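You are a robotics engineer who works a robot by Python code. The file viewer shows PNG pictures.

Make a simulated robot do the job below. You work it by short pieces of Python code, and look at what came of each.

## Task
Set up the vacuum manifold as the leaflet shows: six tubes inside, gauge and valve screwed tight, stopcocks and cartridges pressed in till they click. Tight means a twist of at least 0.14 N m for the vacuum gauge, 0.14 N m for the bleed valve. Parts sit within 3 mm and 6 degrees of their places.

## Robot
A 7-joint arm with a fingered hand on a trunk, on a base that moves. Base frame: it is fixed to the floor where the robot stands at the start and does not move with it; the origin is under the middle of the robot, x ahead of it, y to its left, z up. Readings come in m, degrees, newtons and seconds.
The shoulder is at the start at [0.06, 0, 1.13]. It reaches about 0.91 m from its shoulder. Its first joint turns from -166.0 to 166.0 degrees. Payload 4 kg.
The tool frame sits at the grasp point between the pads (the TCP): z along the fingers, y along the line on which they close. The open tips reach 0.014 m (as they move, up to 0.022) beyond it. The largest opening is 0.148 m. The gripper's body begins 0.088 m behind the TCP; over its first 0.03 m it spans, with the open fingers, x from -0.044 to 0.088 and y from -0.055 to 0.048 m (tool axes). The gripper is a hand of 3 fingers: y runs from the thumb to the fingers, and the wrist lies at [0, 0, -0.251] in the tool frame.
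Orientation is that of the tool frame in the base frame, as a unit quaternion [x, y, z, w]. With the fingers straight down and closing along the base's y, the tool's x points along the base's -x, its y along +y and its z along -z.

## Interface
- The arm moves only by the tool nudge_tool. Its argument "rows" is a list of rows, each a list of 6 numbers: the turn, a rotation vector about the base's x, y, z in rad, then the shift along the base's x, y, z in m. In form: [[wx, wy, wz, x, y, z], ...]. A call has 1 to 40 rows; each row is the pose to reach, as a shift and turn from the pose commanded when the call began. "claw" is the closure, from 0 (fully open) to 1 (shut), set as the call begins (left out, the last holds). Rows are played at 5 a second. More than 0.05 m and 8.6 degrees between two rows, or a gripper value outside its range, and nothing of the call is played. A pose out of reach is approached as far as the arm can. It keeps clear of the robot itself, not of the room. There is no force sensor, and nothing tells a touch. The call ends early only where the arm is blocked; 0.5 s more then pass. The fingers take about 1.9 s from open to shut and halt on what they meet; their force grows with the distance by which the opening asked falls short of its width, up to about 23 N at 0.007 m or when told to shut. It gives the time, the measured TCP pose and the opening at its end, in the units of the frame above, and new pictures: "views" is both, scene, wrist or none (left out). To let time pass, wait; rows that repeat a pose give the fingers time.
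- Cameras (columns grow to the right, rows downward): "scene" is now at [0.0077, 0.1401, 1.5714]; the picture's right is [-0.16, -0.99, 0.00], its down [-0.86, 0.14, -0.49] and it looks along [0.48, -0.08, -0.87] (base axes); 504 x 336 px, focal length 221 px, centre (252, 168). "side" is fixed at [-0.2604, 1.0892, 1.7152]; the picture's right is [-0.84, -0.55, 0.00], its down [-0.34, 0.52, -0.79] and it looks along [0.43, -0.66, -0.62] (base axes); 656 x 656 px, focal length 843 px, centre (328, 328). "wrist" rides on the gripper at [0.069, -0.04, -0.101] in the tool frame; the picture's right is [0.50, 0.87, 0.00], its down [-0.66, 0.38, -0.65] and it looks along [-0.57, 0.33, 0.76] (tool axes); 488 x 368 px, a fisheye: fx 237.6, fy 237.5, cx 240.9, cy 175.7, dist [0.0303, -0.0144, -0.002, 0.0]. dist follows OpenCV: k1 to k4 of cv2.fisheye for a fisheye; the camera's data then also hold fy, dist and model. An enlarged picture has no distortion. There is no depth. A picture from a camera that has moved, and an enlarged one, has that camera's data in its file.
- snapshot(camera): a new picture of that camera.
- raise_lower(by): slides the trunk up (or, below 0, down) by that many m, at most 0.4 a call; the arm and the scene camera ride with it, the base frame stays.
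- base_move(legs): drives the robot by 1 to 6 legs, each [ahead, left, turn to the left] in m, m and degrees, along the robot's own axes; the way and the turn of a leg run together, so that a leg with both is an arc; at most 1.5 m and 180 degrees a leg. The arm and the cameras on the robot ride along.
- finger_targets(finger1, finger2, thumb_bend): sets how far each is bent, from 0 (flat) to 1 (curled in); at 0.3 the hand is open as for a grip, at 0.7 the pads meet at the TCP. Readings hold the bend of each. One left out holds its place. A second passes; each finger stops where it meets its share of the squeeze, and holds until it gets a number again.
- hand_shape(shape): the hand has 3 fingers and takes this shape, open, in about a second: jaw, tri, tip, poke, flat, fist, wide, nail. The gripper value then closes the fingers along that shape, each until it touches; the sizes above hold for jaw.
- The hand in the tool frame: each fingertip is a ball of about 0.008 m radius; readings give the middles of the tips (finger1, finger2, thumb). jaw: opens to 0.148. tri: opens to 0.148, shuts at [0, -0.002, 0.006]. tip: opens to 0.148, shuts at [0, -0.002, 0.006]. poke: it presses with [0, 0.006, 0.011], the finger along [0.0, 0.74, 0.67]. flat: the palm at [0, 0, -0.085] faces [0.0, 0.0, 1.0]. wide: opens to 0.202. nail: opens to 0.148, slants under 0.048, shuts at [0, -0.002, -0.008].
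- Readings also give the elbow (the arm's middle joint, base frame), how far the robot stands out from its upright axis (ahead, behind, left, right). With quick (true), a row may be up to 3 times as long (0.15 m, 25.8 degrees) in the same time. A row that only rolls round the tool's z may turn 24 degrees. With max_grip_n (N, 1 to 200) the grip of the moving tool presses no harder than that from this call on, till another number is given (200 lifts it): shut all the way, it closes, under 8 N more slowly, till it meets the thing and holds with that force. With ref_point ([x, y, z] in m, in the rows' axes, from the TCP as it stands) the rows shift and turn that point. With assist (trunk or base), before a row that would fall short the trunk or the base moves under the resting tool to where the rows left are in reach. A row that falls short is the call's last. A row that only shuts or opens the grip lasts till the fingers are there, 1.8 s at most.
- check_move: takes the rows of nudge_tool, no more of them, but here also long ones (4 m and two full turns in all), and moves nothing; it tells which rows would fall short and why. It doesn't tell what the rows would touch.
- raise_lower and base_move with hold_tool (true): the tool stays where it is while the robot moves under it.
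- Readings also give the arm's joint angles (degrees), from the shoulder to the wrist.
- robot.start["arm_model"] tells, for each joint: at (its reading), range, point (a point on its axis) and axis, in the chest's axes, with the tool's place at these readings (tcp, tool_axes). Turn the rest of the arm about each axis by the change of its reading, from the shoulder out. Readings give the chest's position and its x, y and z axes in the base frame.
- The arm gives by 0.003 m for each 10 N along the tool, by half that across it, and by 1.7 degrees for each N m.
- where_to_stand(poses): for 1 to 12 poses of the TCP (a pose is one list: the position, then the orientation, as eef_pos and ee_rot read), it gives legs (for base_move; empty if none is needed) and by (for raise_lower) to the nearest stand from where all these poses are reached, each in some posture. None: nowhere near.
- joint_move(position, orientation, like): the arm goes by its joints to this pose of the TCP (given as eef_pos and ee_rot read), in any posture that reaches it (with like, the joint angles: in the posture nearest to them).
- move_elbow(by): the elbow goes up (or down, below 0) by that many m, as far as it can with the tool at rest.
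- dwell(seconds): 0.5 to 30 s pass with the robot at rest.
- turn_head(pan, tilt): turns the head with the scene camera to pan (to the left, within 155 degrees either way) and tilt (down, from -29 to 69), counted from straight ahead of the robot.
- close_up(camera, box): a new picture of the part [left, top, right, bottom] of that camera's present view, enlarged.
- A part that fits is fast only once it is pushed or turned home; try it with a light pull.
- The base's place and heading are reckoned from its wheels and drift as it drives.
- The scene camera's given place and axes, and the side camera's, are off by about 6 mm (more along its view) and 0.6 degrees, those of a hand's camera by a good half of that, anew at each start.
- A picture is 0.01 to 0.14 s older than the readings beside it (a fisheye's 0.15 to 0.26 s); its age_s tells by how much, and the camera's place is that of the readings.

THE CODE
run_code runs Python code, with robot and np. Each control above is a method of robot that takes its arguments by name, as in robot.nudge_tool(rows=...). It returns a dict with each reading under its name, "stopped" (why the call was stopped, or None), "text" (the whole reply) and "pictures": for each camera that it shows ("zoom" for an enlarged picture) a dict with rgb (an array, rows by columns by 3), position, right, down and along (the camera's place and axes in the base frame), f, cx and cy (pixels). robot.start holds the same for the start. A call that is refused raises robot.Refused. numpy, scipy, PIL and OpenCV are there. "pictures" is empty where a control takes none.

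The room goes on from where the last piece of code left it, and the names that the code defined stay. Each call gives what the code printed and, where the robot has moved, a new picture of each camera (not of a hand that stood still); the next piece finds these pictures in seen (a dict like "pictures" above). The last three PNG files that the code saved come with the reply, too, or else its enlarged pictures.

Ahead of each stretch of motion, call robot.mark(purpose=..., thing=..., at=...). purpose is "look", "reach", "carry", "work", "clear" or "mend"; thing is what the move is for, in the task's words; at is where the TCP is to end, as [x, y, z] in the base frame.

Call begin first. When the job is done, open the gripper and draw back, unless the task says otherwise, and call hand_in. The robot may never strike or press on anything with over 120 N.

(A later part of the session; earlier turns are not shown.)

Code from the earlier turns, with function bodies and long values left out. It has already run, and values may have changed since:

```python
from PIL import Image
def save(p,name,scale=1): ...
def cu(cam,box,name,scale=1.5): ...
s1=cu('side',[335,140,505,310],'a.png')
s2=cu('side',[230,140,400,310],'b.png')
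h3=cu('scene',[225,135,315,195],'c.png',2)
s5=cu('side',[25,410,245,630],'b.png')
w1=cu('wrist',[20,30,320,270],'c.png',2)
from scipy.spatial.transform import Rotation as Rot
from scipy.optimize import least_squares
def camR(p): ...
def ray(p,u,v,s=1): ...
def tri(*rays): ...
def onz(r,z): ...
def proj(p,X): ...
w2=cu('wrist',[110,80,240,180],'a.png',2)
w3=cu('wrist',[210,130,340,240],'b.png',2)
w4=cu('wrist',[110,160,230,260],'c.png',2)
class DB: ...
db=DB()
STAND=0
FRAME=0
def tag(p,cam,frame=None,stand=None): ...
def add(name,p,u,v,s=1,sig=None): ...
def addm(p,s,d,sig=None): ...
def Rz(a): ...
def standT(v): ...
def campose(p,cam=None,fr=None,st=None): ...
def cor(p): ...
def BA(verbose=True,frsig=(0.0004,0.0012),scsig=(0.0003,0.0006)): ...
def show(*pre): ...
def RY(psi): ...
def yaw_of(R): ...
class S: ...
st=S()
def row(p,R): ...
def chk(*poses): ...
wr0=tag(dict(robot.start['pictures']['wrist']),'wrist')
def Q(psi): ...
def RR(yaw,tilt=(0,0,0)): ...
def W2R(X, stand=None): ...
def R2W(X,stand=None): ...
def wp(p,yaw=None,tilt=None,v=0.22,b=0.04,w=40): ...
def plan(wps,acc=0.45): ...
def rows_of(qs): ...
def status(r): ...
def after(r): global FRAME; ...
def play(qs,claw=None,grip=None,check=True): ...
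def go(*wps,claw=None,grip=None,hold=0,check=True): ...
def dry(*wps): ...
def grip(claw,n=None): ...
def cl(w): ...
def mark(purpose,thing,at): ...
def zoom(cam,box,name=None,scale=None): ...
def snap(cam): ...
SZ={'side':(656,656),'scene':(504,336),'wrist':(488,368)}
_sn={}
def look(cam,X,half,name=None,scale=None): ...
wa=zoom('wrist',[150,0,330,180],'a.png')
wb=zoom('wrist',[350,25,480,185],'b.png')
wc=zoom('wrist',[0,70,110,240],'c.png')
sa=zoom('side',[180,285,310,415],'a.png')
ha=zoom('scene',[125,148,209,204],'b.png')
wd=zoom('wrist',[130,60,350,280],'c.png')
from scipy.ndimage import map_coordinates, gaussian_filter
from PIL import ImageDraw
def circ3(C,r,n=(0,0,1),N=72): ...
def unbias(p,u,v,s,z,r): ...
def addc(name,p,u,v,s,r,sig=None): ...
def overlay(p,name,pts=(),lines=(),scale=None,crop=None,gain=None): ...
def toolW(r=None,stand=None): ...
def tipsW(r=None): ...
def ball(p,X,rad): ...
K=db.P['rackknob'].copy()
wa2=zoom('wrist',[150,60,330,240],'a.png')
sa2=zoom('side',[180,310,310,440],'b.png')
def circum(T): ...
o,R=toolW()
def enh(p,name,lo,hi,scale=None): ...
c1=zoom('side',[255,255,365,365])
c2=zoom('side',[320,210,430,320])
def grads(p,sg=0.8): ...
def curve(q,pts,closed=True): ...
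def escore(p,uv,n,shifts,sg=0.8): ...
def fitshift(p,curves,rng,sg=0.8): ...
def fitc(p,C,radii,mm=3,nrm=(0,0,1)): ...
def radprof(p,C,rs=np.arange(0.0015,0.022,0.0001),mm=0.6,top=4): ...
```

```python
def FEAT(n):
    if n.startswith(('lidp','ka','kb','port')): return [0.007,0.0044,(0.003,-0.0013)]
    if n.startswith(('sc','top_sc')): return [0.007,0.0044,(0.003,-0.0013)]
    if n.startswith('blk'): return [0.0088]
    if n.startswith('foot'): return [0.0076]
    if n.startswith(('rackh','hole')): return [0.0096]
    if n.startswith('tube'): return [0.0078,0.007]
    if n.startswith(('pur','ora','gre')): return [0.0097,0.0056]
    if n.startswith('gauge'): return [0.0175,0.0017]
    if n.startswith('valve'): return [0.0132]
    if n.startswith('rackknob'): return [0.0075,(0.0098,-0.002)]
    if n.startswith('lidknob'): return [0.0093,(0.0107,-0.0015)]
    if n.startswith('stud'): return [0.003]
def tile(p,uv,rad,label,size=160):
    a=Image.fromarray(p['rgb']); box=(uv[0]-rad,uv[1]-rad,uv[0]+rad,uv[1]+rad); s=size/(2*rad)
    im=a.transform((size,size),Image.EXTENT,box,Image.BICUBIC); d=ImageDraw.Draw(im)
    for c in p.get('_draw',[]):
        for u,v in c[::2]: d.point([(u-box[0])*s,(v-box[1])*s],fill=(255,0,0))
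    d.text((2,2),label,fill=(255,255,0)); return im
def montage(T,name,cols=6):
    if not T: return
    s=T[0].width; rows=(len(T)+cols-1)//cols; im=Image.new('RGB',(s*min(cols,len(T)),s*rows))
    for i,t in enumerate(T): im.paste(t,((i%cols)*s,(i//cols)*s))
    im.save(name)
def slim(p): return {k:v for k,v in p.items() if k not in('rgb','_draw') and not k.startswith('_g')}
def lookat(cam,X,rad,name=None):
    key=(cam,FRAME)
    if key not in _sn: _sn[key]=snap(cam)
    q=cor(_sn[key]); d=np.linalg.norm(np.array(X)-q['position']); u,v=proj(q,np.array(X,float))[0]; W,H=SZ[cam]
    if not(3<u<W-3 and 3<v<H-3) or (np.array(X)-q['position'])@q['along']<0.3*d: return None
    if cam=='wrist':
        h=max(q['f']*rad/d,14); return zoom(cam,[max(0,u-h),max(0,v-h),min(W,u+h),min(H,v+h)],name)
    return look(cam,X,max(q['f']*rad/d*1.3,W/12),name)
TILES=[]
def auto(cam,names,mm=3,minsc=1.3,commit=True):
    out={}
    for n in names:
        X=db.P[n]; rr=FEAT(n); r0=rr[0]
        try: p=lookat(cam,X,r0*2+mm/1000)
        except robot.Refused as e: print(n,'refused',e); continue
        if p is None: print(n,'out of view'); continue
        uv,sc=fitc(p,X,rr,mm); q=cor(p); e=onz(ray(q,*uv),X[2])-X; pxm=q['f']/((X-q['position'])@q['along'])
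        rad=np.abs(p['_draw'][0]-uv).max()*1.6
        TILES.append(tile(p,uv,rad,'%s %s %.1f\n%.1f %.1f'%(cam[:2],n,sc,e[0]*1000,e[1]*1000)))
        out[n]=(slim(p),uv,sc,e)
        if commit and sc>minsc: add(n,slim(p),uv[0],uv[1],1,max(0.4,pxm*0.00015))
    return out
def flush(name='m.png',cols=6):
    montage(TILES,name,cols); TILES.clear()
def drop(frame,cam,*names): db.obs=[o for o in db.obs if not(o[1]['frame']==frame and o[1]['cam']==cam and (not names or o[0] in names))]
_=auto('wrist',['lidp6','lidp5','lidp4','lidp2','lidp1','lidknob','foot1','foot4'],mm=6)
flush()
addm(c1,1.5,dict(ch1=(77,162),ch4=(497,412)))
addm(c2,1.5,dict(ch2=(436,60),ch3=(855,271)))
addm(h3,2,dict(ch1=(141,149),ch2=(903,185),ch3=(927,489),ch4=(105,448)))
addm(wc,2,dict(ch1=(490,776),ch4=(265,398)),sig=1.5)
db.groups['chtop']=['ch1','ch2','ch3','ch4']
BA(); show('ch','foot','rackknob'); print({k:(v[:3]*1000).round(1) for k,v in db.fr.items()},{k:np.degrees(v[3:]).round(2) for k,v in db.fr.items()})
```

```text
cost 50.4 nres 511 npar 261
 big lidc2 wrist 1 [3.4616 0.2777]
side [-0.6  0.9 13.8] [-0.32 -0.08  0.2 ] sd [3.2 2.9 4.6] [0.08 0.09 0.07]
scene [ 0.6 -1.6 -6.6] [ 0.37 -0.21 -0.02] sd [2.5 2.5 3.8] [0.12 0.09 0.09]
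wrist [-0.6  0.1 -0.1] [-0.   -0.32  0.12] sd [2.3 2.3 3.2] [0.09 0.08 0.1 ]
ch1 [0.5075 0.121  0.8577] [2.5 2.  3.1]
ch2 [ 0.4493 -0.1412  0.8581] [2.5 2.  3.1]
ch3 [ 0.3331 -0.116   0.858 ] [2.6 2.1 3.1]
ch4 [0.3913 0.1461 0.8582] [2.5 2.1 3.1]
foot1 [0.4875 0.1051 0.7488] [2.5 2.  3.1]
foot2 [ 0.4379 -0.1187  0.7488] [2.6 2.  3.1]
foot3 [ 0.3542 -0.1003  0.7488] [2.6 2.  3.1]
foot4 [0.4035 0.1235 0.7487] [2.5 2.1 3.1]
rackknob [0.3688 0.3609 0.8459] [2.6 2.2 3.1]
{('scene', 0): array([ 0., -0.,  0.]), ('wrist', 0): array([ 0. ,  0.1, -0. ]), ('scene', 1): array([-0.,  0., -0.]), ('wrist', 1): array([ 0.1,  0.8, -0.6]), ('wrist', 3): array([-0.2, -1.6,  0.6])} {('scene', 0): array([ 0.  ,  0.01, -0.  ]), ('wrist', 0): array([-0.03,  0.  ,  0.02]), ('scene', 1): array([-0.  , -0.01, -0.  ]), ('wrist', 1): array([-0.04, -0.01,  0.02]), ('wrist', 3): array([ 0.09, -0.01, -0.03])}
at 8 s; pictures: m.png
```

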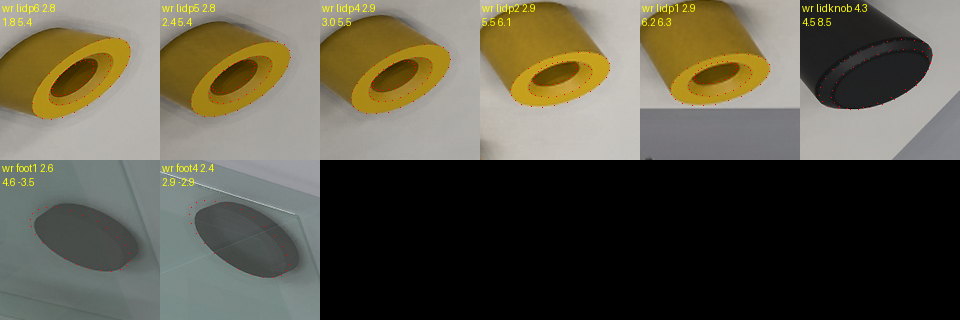

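```python
print(wa['position'],wa2['position'],wa['down'],wa2['down'])
r1=st.log[0][2]; r3=st.log[2][2]
o1,R1=toolW(r1); o3,R3=toolW(r3)
# bolt on flange and camera cable end
for nm,uv1,uv3,uvh in [('bolt',(318,27),(357,79),(308,261)),('cable',(565,84),(594,130),(403,321))]:
    X,e=tri(ray(cor(sa),*uv1,1.5),ray(cor(ha),*uvh,2)); t=R1.T@(X-o1); X3=o3+R3@t
    pr=proj(cor(sa2),X3)[0]*1.5; print(nm,t,e,pr,uv3,'px/mm',sa2['f']*1.5/np.linalg.norm(X3-sa2['position'])/1000)
for k in range(3):
    r=robot.snapshot(camera='wrist'); print(r['pictures']['wrist']['position'],r.get('eef_pos'))
```

```text
[0.2908 0.3506 0.996 ] [0.2912 0.3491 0.9419] [0.7477 0.132  0.6507] [0.7474 0.1316 0.6512]
bolt [ 0.0108  0.015  -0.1349] [np.float64(10.0), np.float64(10.0)] [395.8498 114.582 ] (357, 79) px/mm 5.317516053405424
cable [ 0.0276 -0.0165 -0.1259] [np.float64(0.3), np.float64(0.3)] [591.9277 132.6217] (594, 130) px/mm 5.290453308471024
[0.2912 0.3491 0.9419] None
[0.2912 0.3491 0.9419] None
[0.2912 0.3491 0.9419] None
at 8 s; pictures: none, as the robot has not moved
```

```python
CT=np.array([0.069,-0.04,-0.101])
READ={0:{k:v for k,v in robot.start.items() if k not in('pictures','text')}}
def reading(frame): return READ[0] if frame==0 else [l[2] for l in st.log if l[0]==frame][0]
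def fixwrist(p):
    if p['cam']=='wrist' and 'pos0' not in p:
        r=reading(p['frame']); p['pos0']=np.array(p['position']); R=Rot.from_quat(r['ee_rot']).as_matrix()
        p['position']=0.5*(p['pos0']+np.array(r['eef_pos'])+R@CT)
    return p
def tag(p,cam,frame=None,stand=None):
    p['cam']=cam; p['frame']=FRAME if frame is None else frame; p['stand']=STAND if stand is None else stand; return fixwrist(p)
for o in db.obs: fixwrist(o[1])
for p in (w1,w2,w3,w4,wa,wb,wc,wd,wa2,wr0)+tuple(_sn.values()): fixwrist(p)
for p in (w1,wa,wa2):
    R=Rot.from_quat(reading(p['frame'])['ee_rot']).as_matrix(); print((p['position']-p['pos0'])*2000, R.T@camR(p))
drop(3,'wrist','foot4','foot1')
db.obs=[o for o in db.obs if not(o[0] in('lidc2','foot1','foot4') and o[1]['cam']=='wrist' and o[1]['frame']==1)]
def FEAT0(n,_F=FEAT): return _F(n)
_F0=FEAT
def FEAT(n):
    if n.startswith('foot'): return [(0.0075,0.0013),(0.0075,-0.0013)] 
    return _F0(n)
def r0of(rr): return rr[0][0] if isinstance(rr[0],tuple) else rr[0]
def auto(cam,names,mm=3,minsc=1.3,commit=True):
    out={}
    for n in names:
        X=db.P[n]; rr=FEAT(n); r0=r0of(rr)
        try: p=lookat(cam,X,r0*2+mm/1000)
        except robot.Refused as e: print(n,'refused',e); continue
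        if p is None: print(n,'out of view'); continue
        uv,sc=fitc(p,X,rr,mm); q=cor(p); e=onz(ray(q,*uv),X[2])-X; pxm=q['f']/((X-q['position'])@q['along'])
        rad=np.abs(p['_draw'][0]-uv).max()*1.6
        TILES.append(tile(p,uv,rad,'%s %s %.1f\n%.1f %.1f'%(cam[:2],n,sc,e[0]*1000,e[1]*1000)))
        out[n]=(slim(p),uv,sc,e)
        if commit and sc>minsc: add(n,slim(p),uv[0],uv[1],1,max(0.4,pxm*0.00015))
    return out
_=auto('wrist',['foot1','foot4'],mm=4)
BA.__defaults__=(True,(0.0007,0.0012),(0.0005,0.0006))
BA(); show('ch','foot','rackknob'); print({k:(v[:3]*1000).round(1) for k,v in db.fr.items()},{k:np.degrees(v[3:]).round(2) for k,v in db.fr.items()})
flush()
c=[db.P['ch%d'%i] for i in range(1,5)]; print([np.linalg.norm(c[i]-c[i-1]) for i in range(4)],np.mean(c,0),np.mean([db.P['foot%d'%i] for i in range(1,5)],0))
print(np.degrees(np.arctan2(*(c[0]-c[1]+c[3]-c[2])[1::-1])))
for uv,p in [((135,163),c1),((499,385),c1)]: print(onz(ray(cor(p),*uv,1.5),c[0][2]))
print('floor',tri(ray(cor(c1),104,561,1.5),(c[0],np.array([0,0,1.]))),tri(ray(cor(c1),106,590,1.5),(c[0],np.array([0,0,1.]))))
```

```text
[-0.7816 -0.7598  0.3414] [[ 0.5024 -0.6554 -0.5639]
 [ 0.8646  0.3785  0.3304]
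 [-0.0031 -0.6536  0.7569]]
[-0.0867 -0.1921  1.456 ] [[ 0.5014 -0.6531 -0.5675]
 [ 0.8652  0.3782  0.3292]
 [-0.0004 -0.6561  0.7547]]
[-1.4223 -0.6915 -0.598 ] [[ 0.501  -0.6527 -0.5683]
 [ 0.8654  0.379   0.3277]
 [ 0.0015 -0.656   0.7548]]
cost 36.3 nres 505 npar 261
side [-0.1  1.1 11. ] [-0.33 -0.09  0.21] sd [3.2 2.9 4.6] [0.09 0.09 0.08]
scene [ 0.7 -1.1 -7.9] [ 0.37 -0.22 -0.02] sd [2.5 2.5 3.8] [0.12 0.09 0.1 ]
wrist [-0.2 -0.1 -0.3] [ 0.01 -0.35  0.12] sd [2.3 2.3 3.3] [0.09 0.09 0.1 ]
ch1 [0.5073 0.1211 0.8575] [2.5 2.1 3.2]
ch2 [ 0.449  -0.1414  0.8578] [2.6 2.1 3.2]
ch3 [ 0.3327 -0.1162  0.8578] [2.6 2.1 3.2]
ch4 [0.391  0.1462 0.858 ] [2.5 2.1 3.2]
foot1 [0.4873 0.1051 0.7483] [2.5 2.1 3.2]
foot2 [ 0.4377 -0.119   0.7483] [2.6 2.1 3.2]
foot3 [ 0.3538 -0.1005  0.7483] [2.6 2.1 3.2]
foot4 [0.4034 0.1236 0.7482] [2.6 2.1 3.2]
rackknob [0.3685 0.3614 0.8457] [2.6 2.2 3.2]
{('scene', 0): array([ 0.1, -0. , -0. ]), ('wrist', 0): array([-0. ,  0.3, -0.1]), ('scene', 1): array([-0.1,  0. , -0. ]), ('wrist', 1): array([ 0.4,  0.5, -0.1]), ('wrist', 3): array([-0.3, -1. ,  0.2])} {('scene', 0): array([0.  , 0.01, 0.  ]), ('wrist', 0): array([-0.03, -0.01,  0.02]), ('scene', 1): array([-0.  , -0.01, -0.  ]), ('wrist', 1): array([-0.03,  0.02,  0.02]), ('wrist', 3): array([ 0.06, -0.04, -0.03])}
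[np.float64(0.11906084190114508), np.float64(0.26893801927269434), np.float64(0.11904445009677316), np.float64(0.2688799932052805)] [0.42   0.0024 0.8578] [0.4205 0.0023 0.7482]
77.47421784669098
[0.4973 0.116  0.8575]
[0.3961 0.1381 0.8575]
floor (array([0.5073, 0.1211, 0.7574]), [np.float64(0.1), np.float64(0.1)]) (array([0.5073, 0.1211, 0.7499]), [np.float64(0.1), np.float64(0.1)])
at 8 s; pictures: m.png
```

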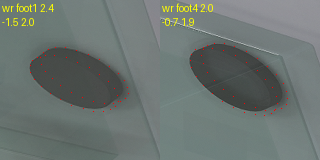

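```python
CC=np.mean([db.P['ch%d'%i] for i in range(1,5)],0)
mark('carry','rack',[CC[0],CC[1],0.845])
p=st.p
go(wp([p[0],p[1],0.87],-20,v=0.08,b=0.01),wp([p[0]+0.005,p[1]-0.01,0.985],-35,b=0.06),wp([CC[0],CC[1]+0.03,0.985],-128,b=0.03,w=36),wp([CC[0]-0.001,CC[1],0.958],-132.4,v=0.08))
print(st.r['fingertips'],circum(st.r['fingertips']))
sb=zoom('side',[250,190,430,370],'a.png'); wb2=zoom('wrist',[130,0,350,220],'b.png')
```

```text
t 13.1 pos [0.4182, 0.0035, 0.9585] err mm [-0.8  1.1  0.5] rot err [-0.3   0.12  0.05] w 0.0164 J [-24.8, 18.5, -27.2, 125.5, 12.9, 38.9, 31.0] elb [0.19 0.04 1.44] chz 1.1293  
[[0.012, 0.0066, 0.0065], [-0.0117, 0.0072, 0.005], [0.0005, -0.0172, 0.0048]] (array([-0.0001, -0.0022]), np.float64(0.014970589198410576))
at 13 s; pictures: scene, wrist, side, a.png, b.png
```

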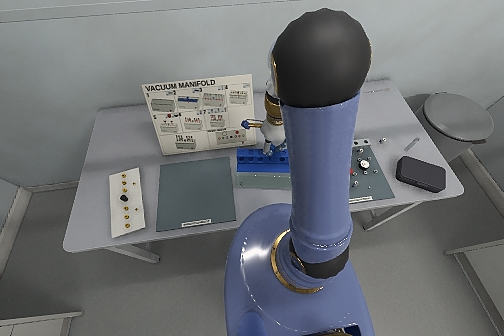

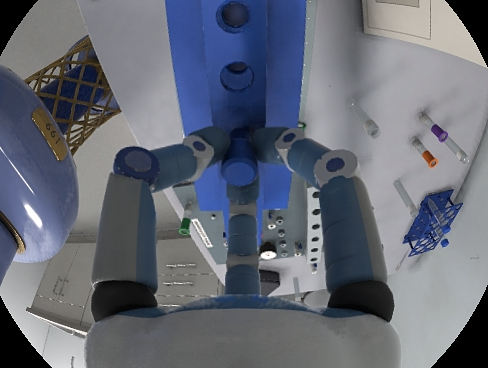

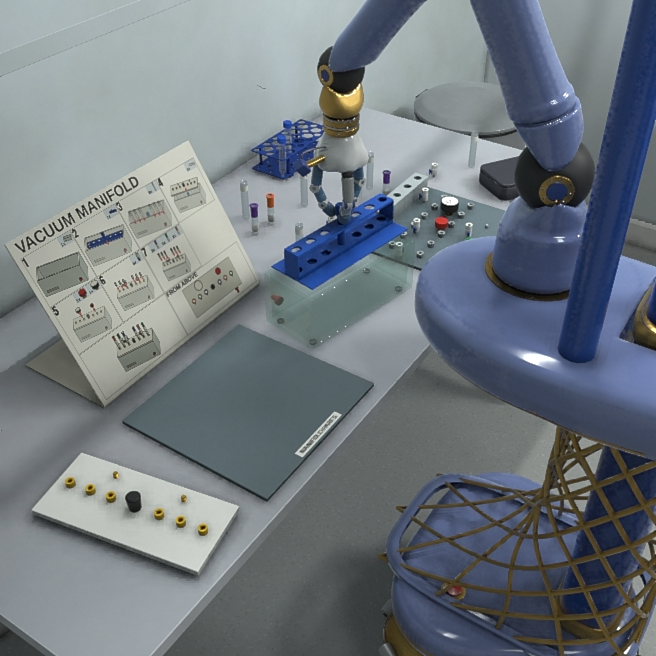

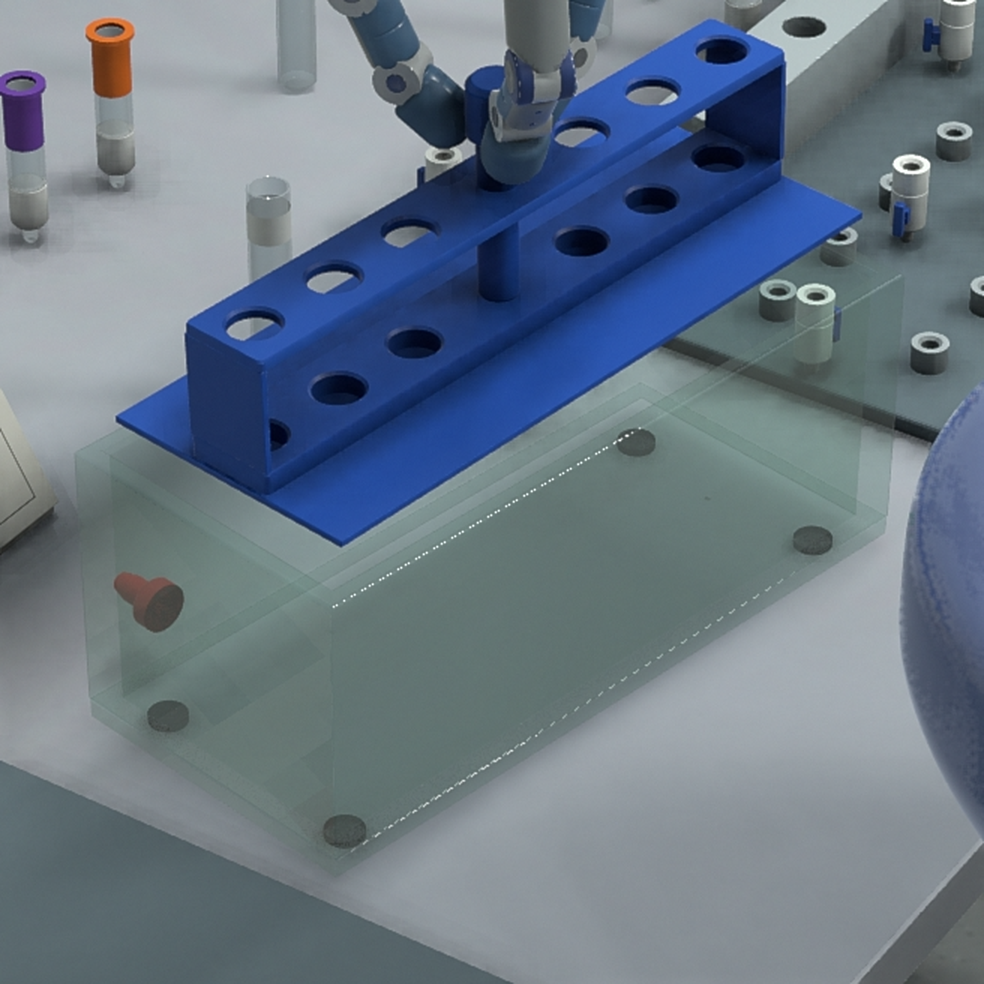

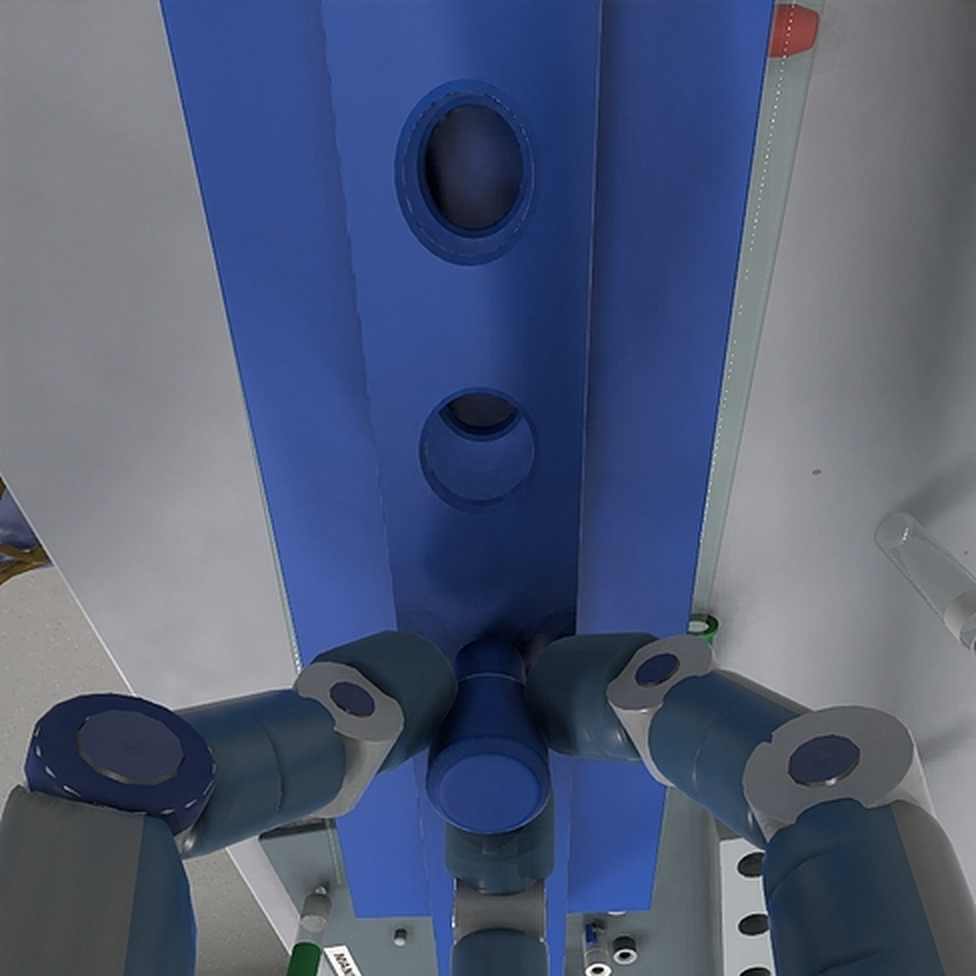

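```python
_=auto('wrist',['gre1','pur1','ora1','blk1','blk2','blk3','blk4','gauge','tubeC','tubeA','tubeB','ka2','ka4','sc4','sc5','ka1'],mm=5,commit=False); flush()
hb=zoom('scene',[222,125,312,185],'a.png')
```

```text
at 13 s; pictures: m.png, a.png
```

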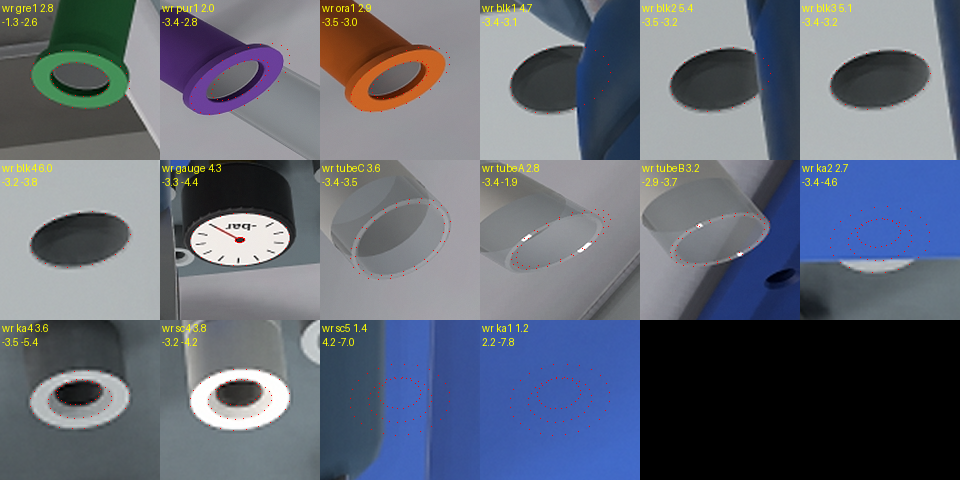

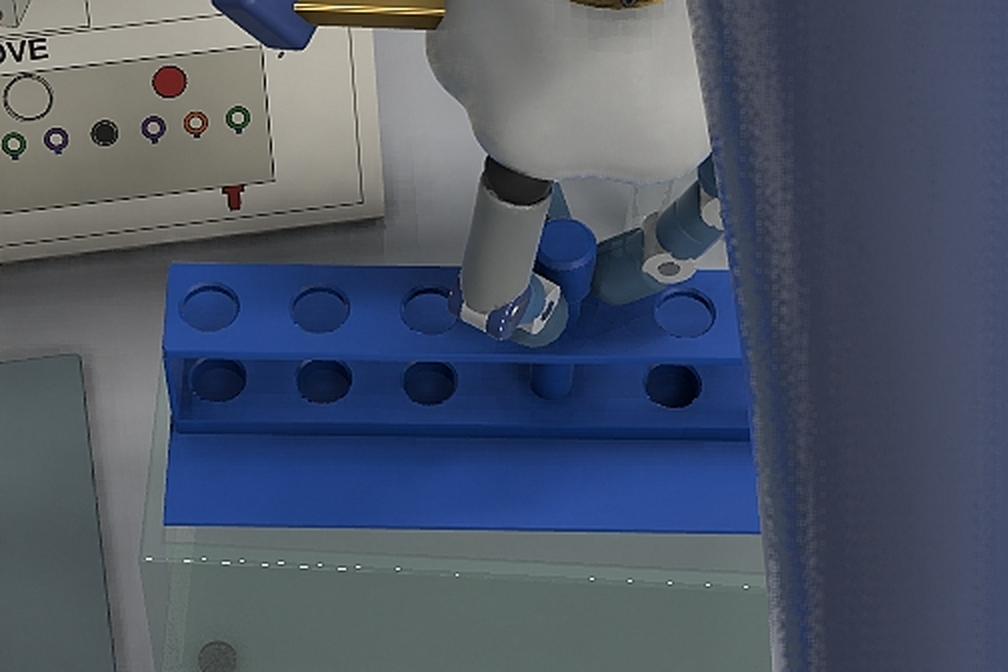

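```python
for n in ['gre1','ora1','blk2','blk3','blk4','gauge','tubeC','tubeB','ka4','sc4']:
    p,uv,sc,e=_[n]; pxm=p['f']/np.linalg.norm(db.P[n]-p['position']); add(n,p,uv[0],uv[1],1,max(0.4,pxm*0.0002))
# rack model in its own frame (before the refit everything is self-consistent)
BA(); show('ch','rackknob'); print({k:(v[:3]*1000).round(1) for k,v in db.fr.items()})
def model(names,a,b):
    Pn=np.array([db.P[n] for n in names]); u=db.P[a]-db.P[b]; az=np.arctan2(u[1],u[0]); c=(db.P[a]+db.P[b])/2
    return {n:Rz(-az)@(db.P[n]-c) for n in names},c,az
RM,rc,raz=model(['rackh%d'%i for i in range(1,7)]+['rackb%d'%i for i in range(1,5)]+['rackknob'],'rackh1','rackh6')
for k,v in RM.items(): print(k,(v*1000).round(1))
def fitpose(M,obs,c0,az0,prior=None):
    def T(x): return Rot.from_rotvec([x[3],x[4],0]).as_matrix()@Rz(x[5])
    def res(x):
        R=T(x); out=[]
        for n,p,u,v,s in obs:
            X=x[:3]+R@(M[n] if isinstance(n,str) else np.array(n)); o,d=ray(cor(p),u,v,s); q=cor(p); e=np.cross(X-o,d)
            out+= list(e/(0.00015 if p['cam']=='wrist' else 0.0003 if p['cam']=='side' else 0.0005))
        if prior: out+=list(prior(x))
        return out
    sol=least_squares(res,np.r_[c0,0,0,az0],x_scale=1e-3,loss='soft_l1',f_scale=2); x=sol.x
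    print('pose',x[:3],'tilt',np.degrees(x[3:5]).round(2),'az',np.degrees(x[5]).round(2),'res',[round(float(np.linalg.norm(sol.fun[3*i:3*i+3])),1) for i in range(len(obs))]); return x[:3],T(x),x
L,Wd=0.1252,0.0502; zb=np.mean([RM['rackb%d'%i][2] for i in range(1,5)])
RM.update(rackb1=np.array([L,Wd,zb]),rackb2=np.array([-L,Wd,zb]),rackb3=np.array([-L,-Wd,zb]),rackb4=np.array([L,-Wd,zb]))
ob=[('rackh6',sb,255,322,1.5),('rackh5',sb,333,276,1.5),('rackh4',sb,410,233,1.5),('rackh2',sb,652,91,1.5),('rackh1',sb,721,50,1.5),('rackb2',sb,117,417,1.5),('rackb3',sb,341,540,1.5),('rackb4',sb,862,213,1.5),
('rackh6',hb,209,307,2),('rackh5',hb,320,309,2),('rackh3',hb,685,312,2),('rackb3',hb,164,523,2),
('rackh5',wb2,468,176,2),('rackh4',wb2,479,452,2),('rackb4',wb2,356,916,2),('rackb1',wb2,651,911,2),('rackknob',wb2,489,790,2)]
c,R,x=fitpose(RM,ob,[0.42,0,0.925],np.radians(-102.5))
CC=np.mean([db.P['ch%d'%i] for i in range(1,5)],0); cc=[db.P['ch%d'%i] for i in range(1,5)]; CAZ=np.arctan2(*(cc[0]-cc[1]+cc[3]-cc[2])[1::-1])
base=c+R@[0,0,zb]; print('base',base,'CC',CC,'diff',(CC-base)*1000,'daz',np.degrees(CAZ-np.pi-x[5]))
o,Rt=toolW(); print('knob in tool',Rt.T@(c+R@RM['rackknob']-o)*1000)
```

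```text
cost 40.7 nres 531 npar 267
side [1.6 0.6 9. ] [-0.36 -0.06  0.17] sd [2.2 2.7 3.2] [0.06 0.08 0.07]
scene [  1.7  -0.4 -10.2] [ 0.3  -0.22 -0.02] sd [1.5 2.1 2.9] [0.1  0.09 0.09]
wrist [ 0.  -1.5 -2.5] [ 0.06 -0.33  0.13] sd [0.7 2.  2.4] [0.06 0.08 0.08]
ch1 [0.5049 0.1207 0.858 ] [0.8 0.9 3.1]
ch2 [ 0.4466 -0.1421  0.8583] [0.8 0.9 3.1]
ch3 [ 0.3302 -0.117   0.8582] [0.7 0.9 3.1]
ch4 [0.3885 0.1457 0.8585] [0.7 0.8 3.1]
rackknob [0.366  0.3611 0.8462] [0.9 0.8 3.1]
{('scene', 0): array([ 0.1, -0. , -0. ]), ('wrist', 0): array([ 0.1,  0.4, -0.2]), ('scene', 1): array([-0.1,  0. , -0. ]), ('wrist', 1): array([ 0.3,  0.6, -0. ]), ('wrist', 3): array([-0.4, -1.1,  0.2]), ('wrist', 4): array([ 0. , -0.2,  0. ])}
rackh1 [109.7   0.   -0. ]
rackh2 [74.7 -0.  -0. ]
rackh3 [39.9 -0.1 -0. ]
rackh4 [-40.1   0.1  -0. ]
rackh5 [-75.    0.2  -0. ]
rackh6 [-109.7    0.     0. ]
rackb1 [125.6  50.7 -50.1]
rackb2 [-124.9   50.7  -49.5]
rackb3 [-125.5  -49.6  -49.4]
rackb4 [125.  -50.4 -49.6]
rackknob [-0.5  0.3 37.6]
pose [0.4175 0.0052 0.9292] tilt [-1.05  0.44] az -100.63 res [2.3, 1.6, 1.1, 0.8, 0.8, 2.0, 1.4, 1.3, 0.5, 0.7, 1.1, 0.9, 1.2, 0.6, 2.7, 2.3, 3.4]
base [0.4171 0.0043 0.8795] CC [0.4176 0.0018 0.8582] diff [  0.4683  -2.4605 -21.2407] daz -1.879493968581012
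knob in tool [ 1.985 -1.869 -8.269]
at 13 s; pictures: none, as the robot has not moved
```

```python
def retarget(Xnow,Xgoal,dR=np.eye(3)):
    # world-frame correction of a held thing -> new commanded tcp (reading frame), yaw, tilt
    Rs,ts=standT(db.stand[STAND]); dRr=Rs.T@dR@Rs; o,_=toolW()
    pn=st.p+Rs.T@(np.array(Xgoal)-Xnow+(dR-np.eye(3))@(o-Xnow)); Rn=dRr@st.R
    z=-Rn[:,2]; ax=np.cross([0,0,1.],z); s=np.linalg.norm(ax); tilt=ax/s*np.arctan2(s,z[2]) if s>1e-9 else np.zeros(3)
    y=yaw_of(Rot.from_rotvec(-tilt).as_matrix()@Rn); y=st.yaw+(y-st.yaw+180)%360-180
    return pn,y,tilt
pn,y,tl=retarget(base,[CC[0],CC[1],CC[2]+0.009],Rz(CAZ-np.pi)@R.T); print(pn,y,np.degrees(tl))
go(wp(pn,y,tl,v=0.03))
sb=zoom('side',[260,200,420,360],'a.png'); wb2=zoom('wrist',[130,0,350,220],'b.png'); hb=zoom('scene',[222,125,312,185],'c.png')
```

```text
[ 0.4188 -0.0015  0.9457] -134.279493968581 [ 1.0322 -0.4786  0.    ]
t 14.1 pos [0.4188, -0.0001, 0.9471] err mm [0.  1.4 1.4] rot err [-0.28  0.17  0.33] w 0.0165 J [-22.5, 19.8, -26.2, 126.3, 16.0, 36.6, 28.7] elb [0.2  0.04 1.44] chz 1.1293
at 14 s; pictures: scene, wrist, side, a.png, b.png, c.png
```

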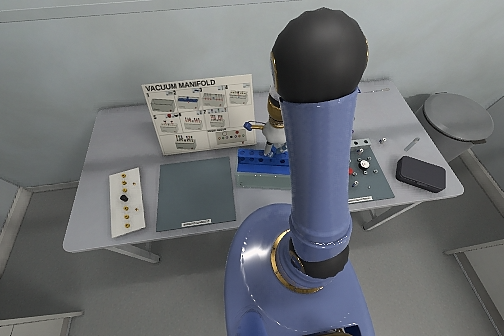

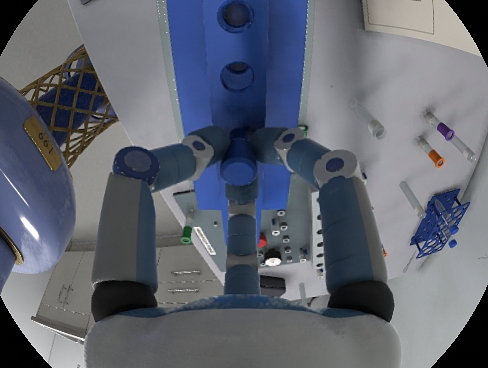

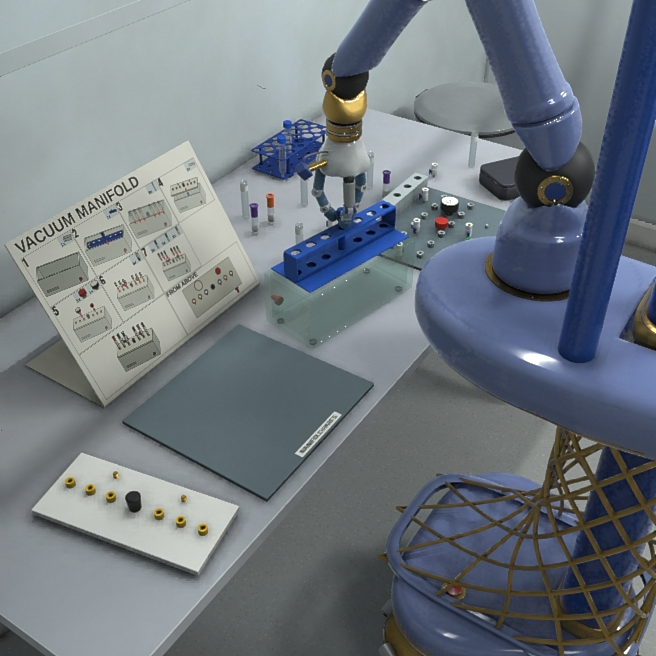

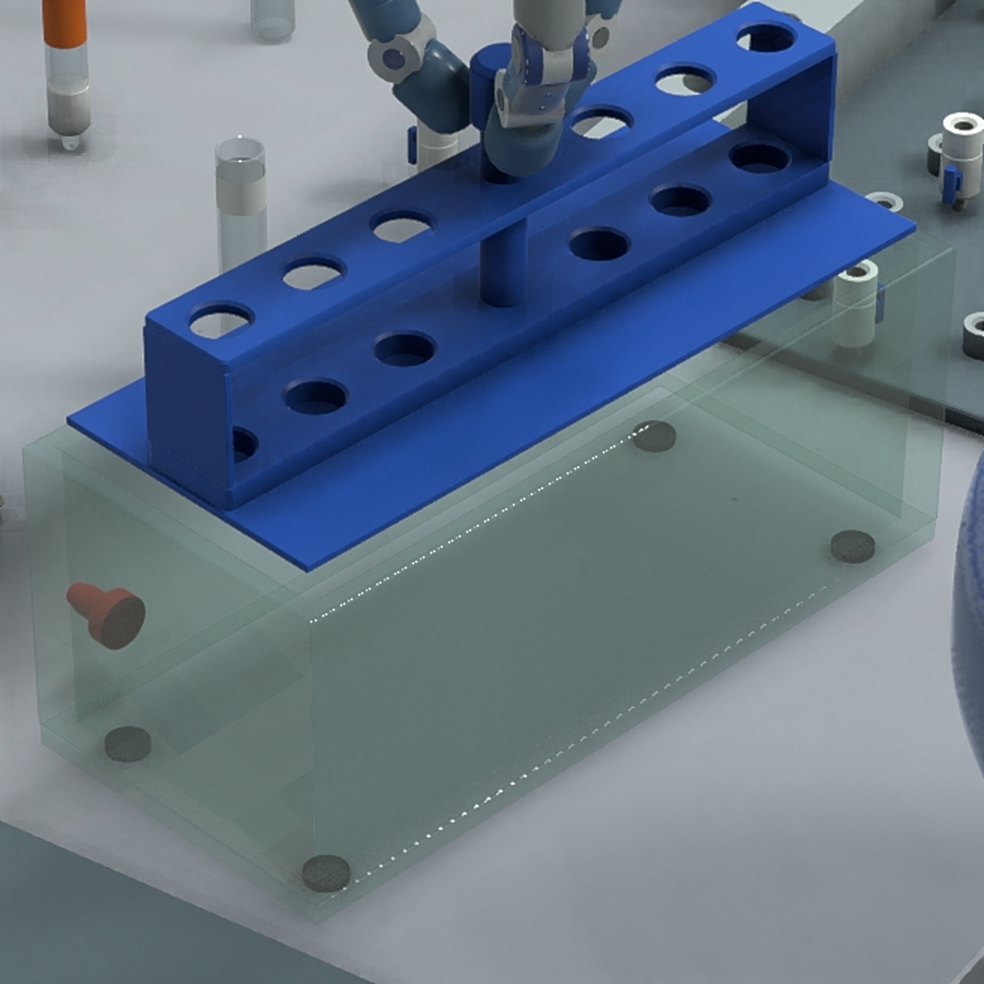

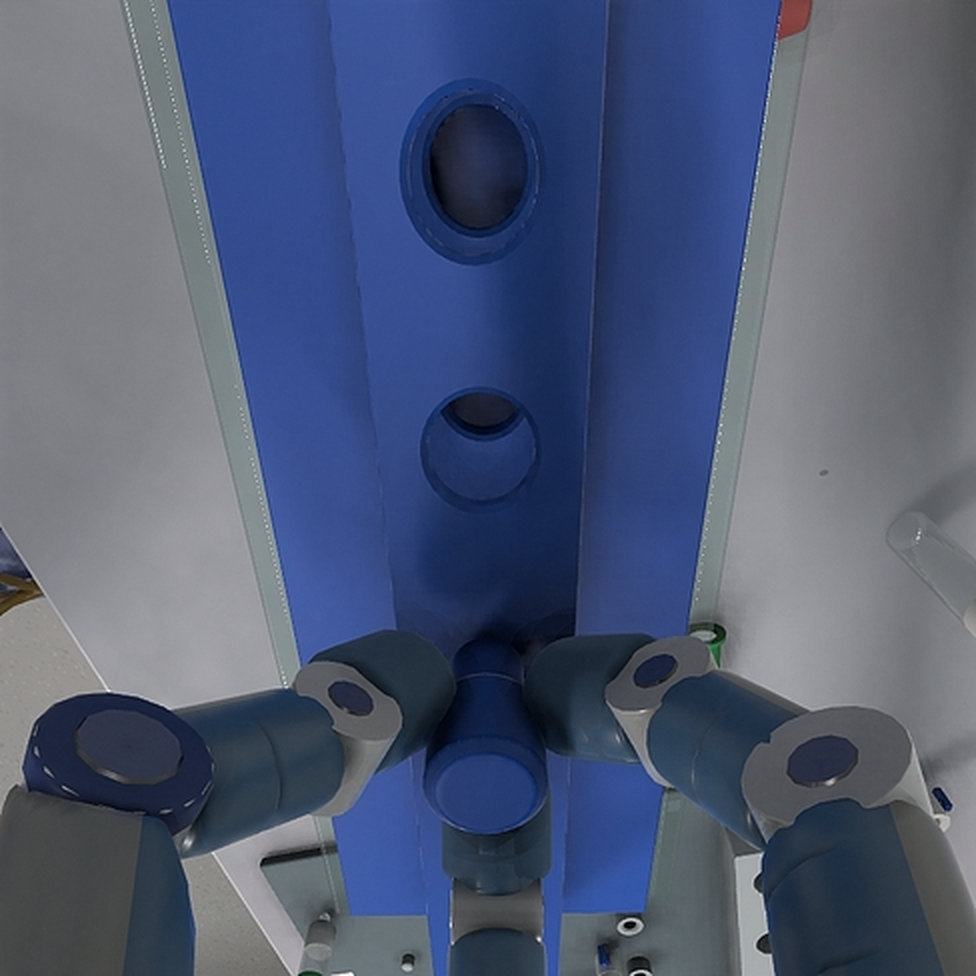

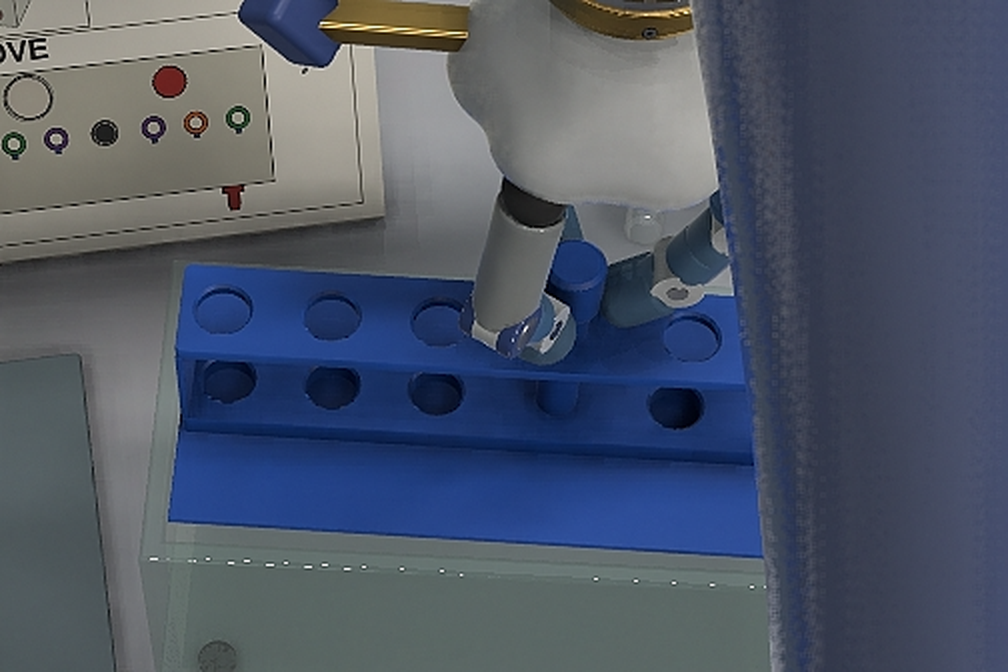

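```python
def locate(names,mm=2.5,cam='wrist',minsc=2.2,show_=False):
    # fit only this frame's camera offset against known points
    out=auto(cam,names,mm=mm,commit=False); good={n:v for n,v in out.items() if v[2]>minsc}
    key=(cam,FRAME)
    def res(x):
        r=[]
        for n,(p,uv,sc,e) in good.items():
            o,R=campose(p,None,{key:x}); c=(db.P[n]-o)@R; pxm=p['f']/c[2]; r+=list((c[:2]/c[2]*p['f']+[p['cx'],p['cy']]-uv)/max(0.4,pxm*0.0002))
        return np.r_[r,x/np.array([0.0008]*3+[0.0013]*3)]
    sol=least_squares(res,np.zeros(6),x_scale=1e-3,loss='soft_l1',f_scale=1.5); db.fr[key]=sol.x
    e=np.linalg.norm(sol.fun[:-6].reshape(-1,2),axis=1)
    for (n,(p,uv,sc,_e)),ee in zip(good.items(),e):
        if ee<3: pxm=p['f']/np.linalg.norm(db.P[n]-p['position']); add(n,p,uv[0],uv[1],1,max(0.4,pxm*0.0002))
    print('locate',(sol.x[:3]*1000).round(2),np.degrees(sol.x[3:]).round(2),{n:round(float(v),1) for n,v in zip(good,e)})
    if show_: flush()
    else: TILES.clear()
locate(['gre1','ora1','ka2','ka4','gauge','tubeC','tubeB','sc4','sc1','valve'],show_=True)
ob=[('rackh6',sb,220,318,1.5),('rackh5',sb,314,271,1.5),('rackh4',sb,402,226,1.5),('rackh2',sb,685,78,1.5),('rackh1',sb,766,37,1.5),('rackb2',sb,67,419,1.5),('rackb3',sb,307,566,1.5),('rackb4',sb,916,227,1.5),
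('rackh6',hb,222,310,2),('rackh5',hb,332,315,2),('rackh3',hb,692,338,2),('rackb3',hb,169,521,2),
('rackh5',wb2,473,176,2),('rackh4',wb2,480,452,2),('rackb4',wb2,352,914,2),('rackb1',wb2,647,911,2),('rackknob',wb2,486,790,2)]
c,R,x=fitpose(RM,ob,[0.42,0,0.925],np.radians(-102.5))
base=c+R@[0,0,zb]; print('base',base,'CC',CC,'diff',(CC-base)*1000,'daz',np.degrees(CAZ-np.pi-x[5]))
```

```text
locate [0.39 0.04 0.78] [ 0.04  0.06 -0.07] {'gre1': 0.8, 'ora1': 2.2, 'ka2': 0.9, 'ka4': 0.3, 'gauge': 0.9, 'tubeC': 1.3, 'tubeB': 1.5, 'sc4': 0.7, 'valve': 2.7}
pose [0.4178 0.0016 0.917 ] tilt [ 0.01 -0.33] az -102.94 res [2.7, 2.1, 0.6, 3.0, 2.3, 2.3, 0.9, 3.1, 0.6, 1.3, 1.5, 1.6, 0.4, 1.0, 1.3, 4.1, 2.3]
base [0.4181 0.0016 0.8673] CC [0.4176 0.0018 0.8582] diff [-0.573   0.1908 -9.0482] daz 0.4279582278544317
at 14 s; pictures: m.png
```

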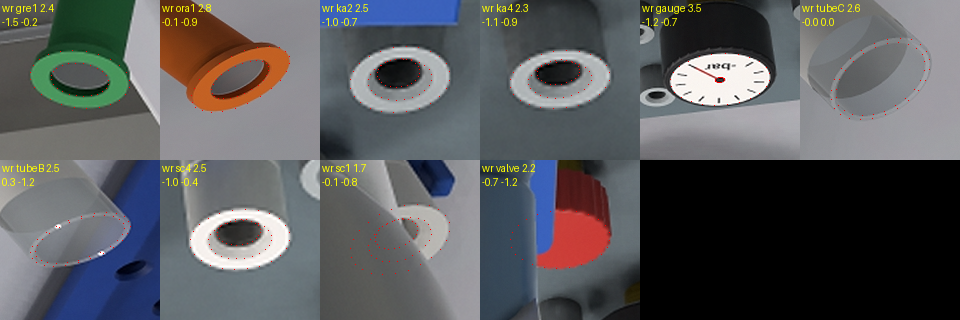

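```python
print(db.P['matc'])
pn,y,tl=retarget(base,[CC[0],CC[1],CC[2]+0.006],Rz(CAZ-np.pi)@R.T); print(pn,y,np.degrees(tl))
go(wp(pn,y,tl,v=0.015,b=0.001),wp(pn-[0,0,0.02],v=0.025))
sb=zoom('side',[260,200,420,360],'a.png'); wb2=zoom('wrist',[130,0,350,220],'b.png')
```

```text
[0.5396 0.1589 0.7526]
[ 0.4187 -0.0013  0.9427] -133.8544930338474 [ 1.0192 -0.1362  0.    ]
t 15.7 pos [0.4192, -0.0012, 0.923] err mm [0.5 0.1 0.3] rot err [-0.16 -0.12 -0.25] w 0.0165 J [-20.4, 23.2, -24.1, 127.0, 19.0, 32.7, 26.1] elb [0.22 0.04 1.43] chz 1.1293
at 16 s; pictures: scene, wrist, side, a.png, b.png
```

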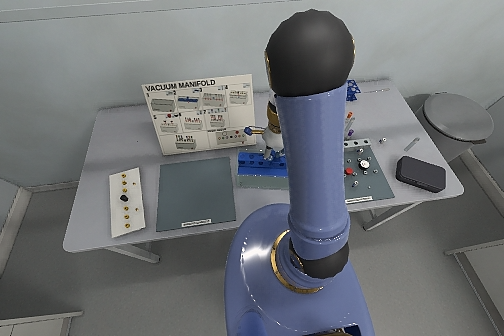

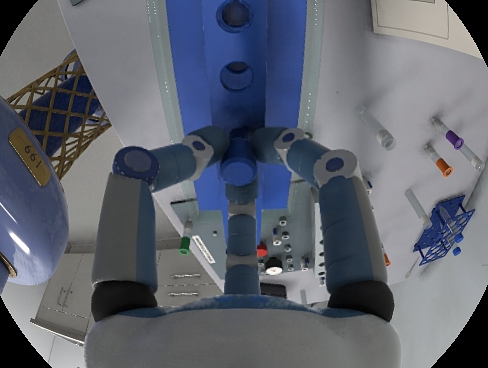

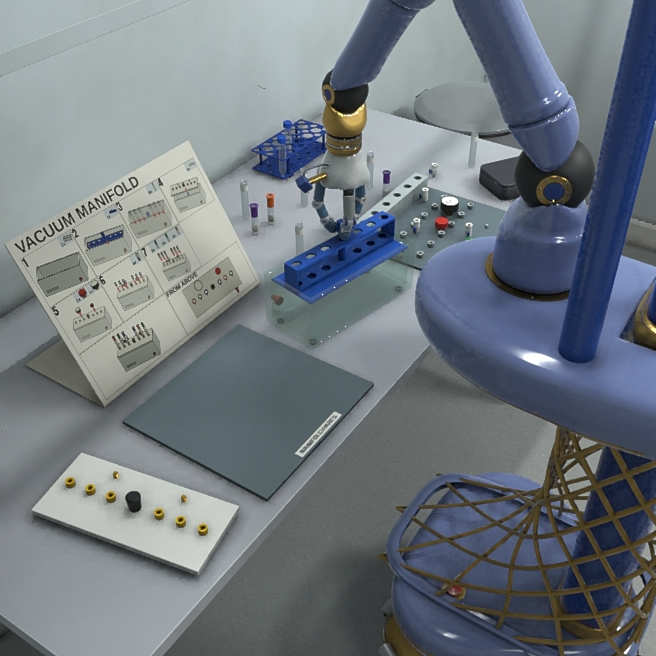

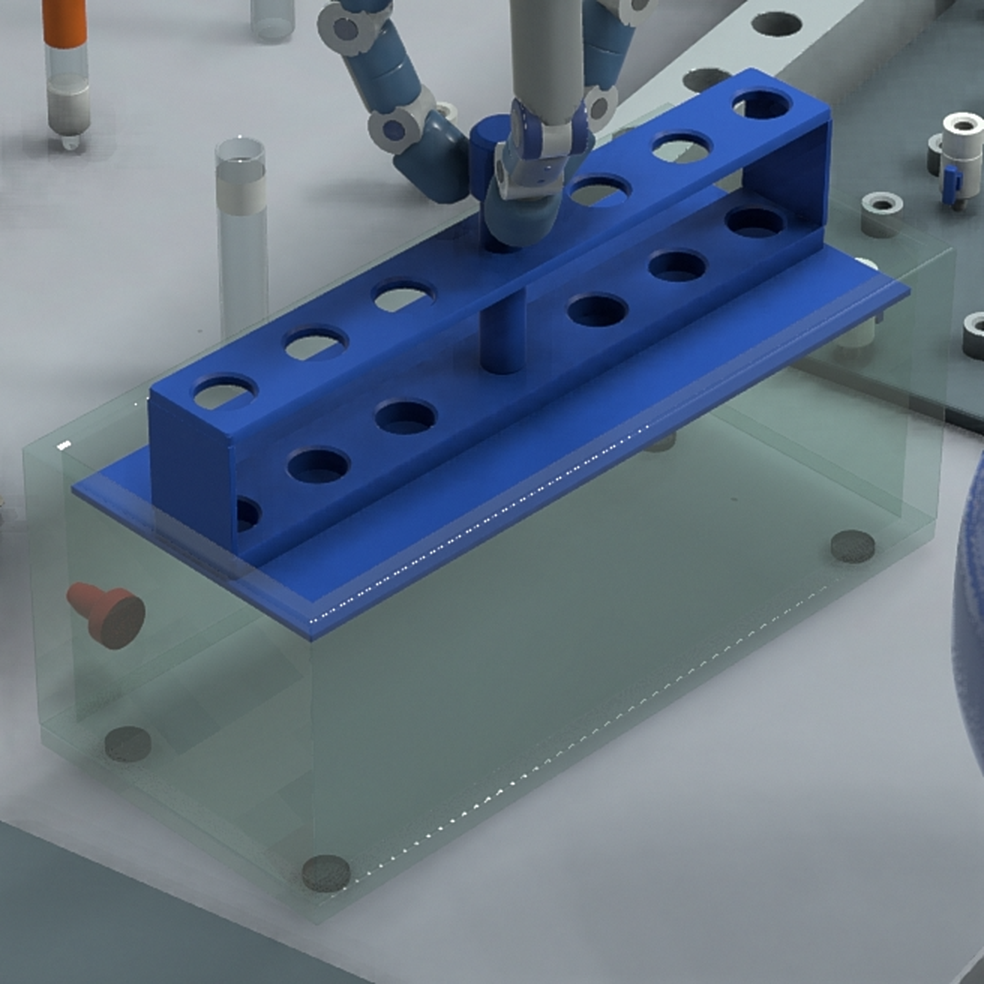

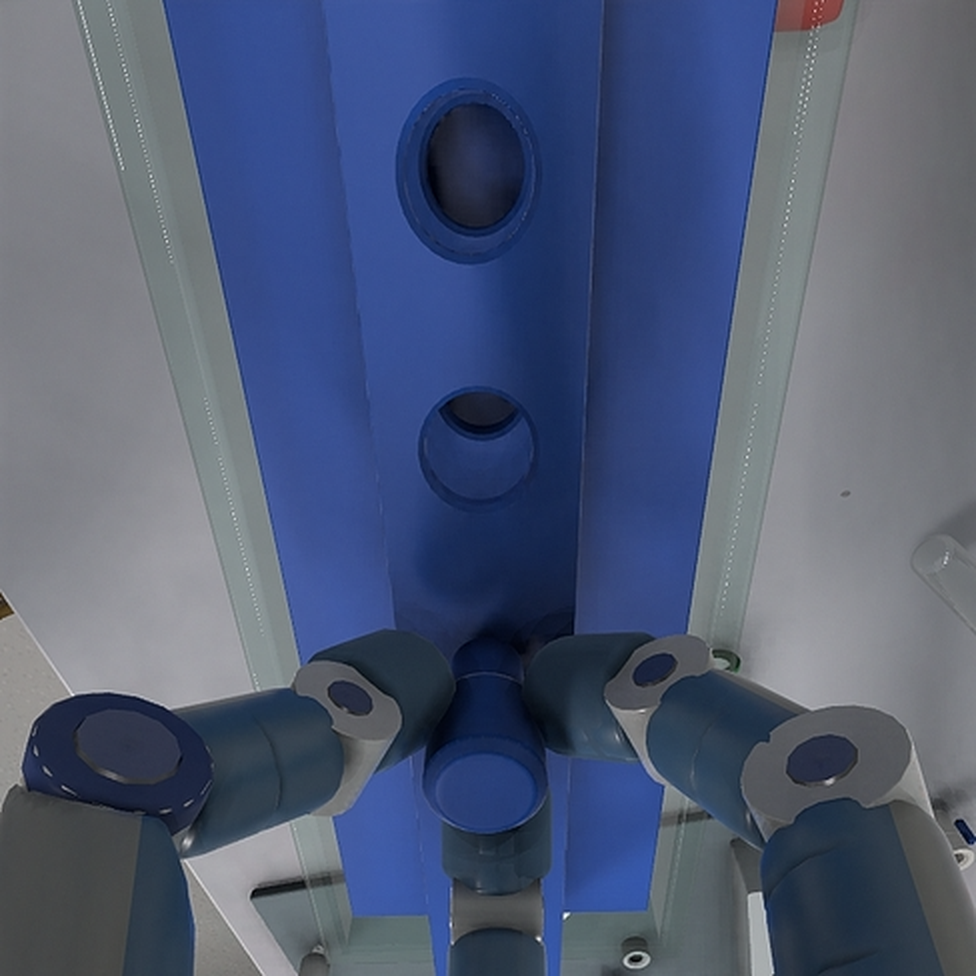

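```python
go(wp([st.p[0],st.p[1],0.85],v=0.07,b=0.002),wp([st.p[0],st.p[1],0.8415],v=0.025))
sb=zoom('side',[260,200,420,360],'a.png')
_c=auto('side',['foot1','foot3','foot4'],commit=False); flush()
```

```text
t 17.8 pos [0.4194, -0.0017, 0.8414] err mm [ 0.7 -0.4 -0.1] rot err [-0.27 -0.16 -0.25] w 0.0165 J [-12.0, 35.4, -14.6, 126.9, 27.5, 20.3, 18.2] elb [0.28 0.04 1.38] chz 1.1293
at 18 s; pictures: scene, wrist, side, a.png, m.png
```

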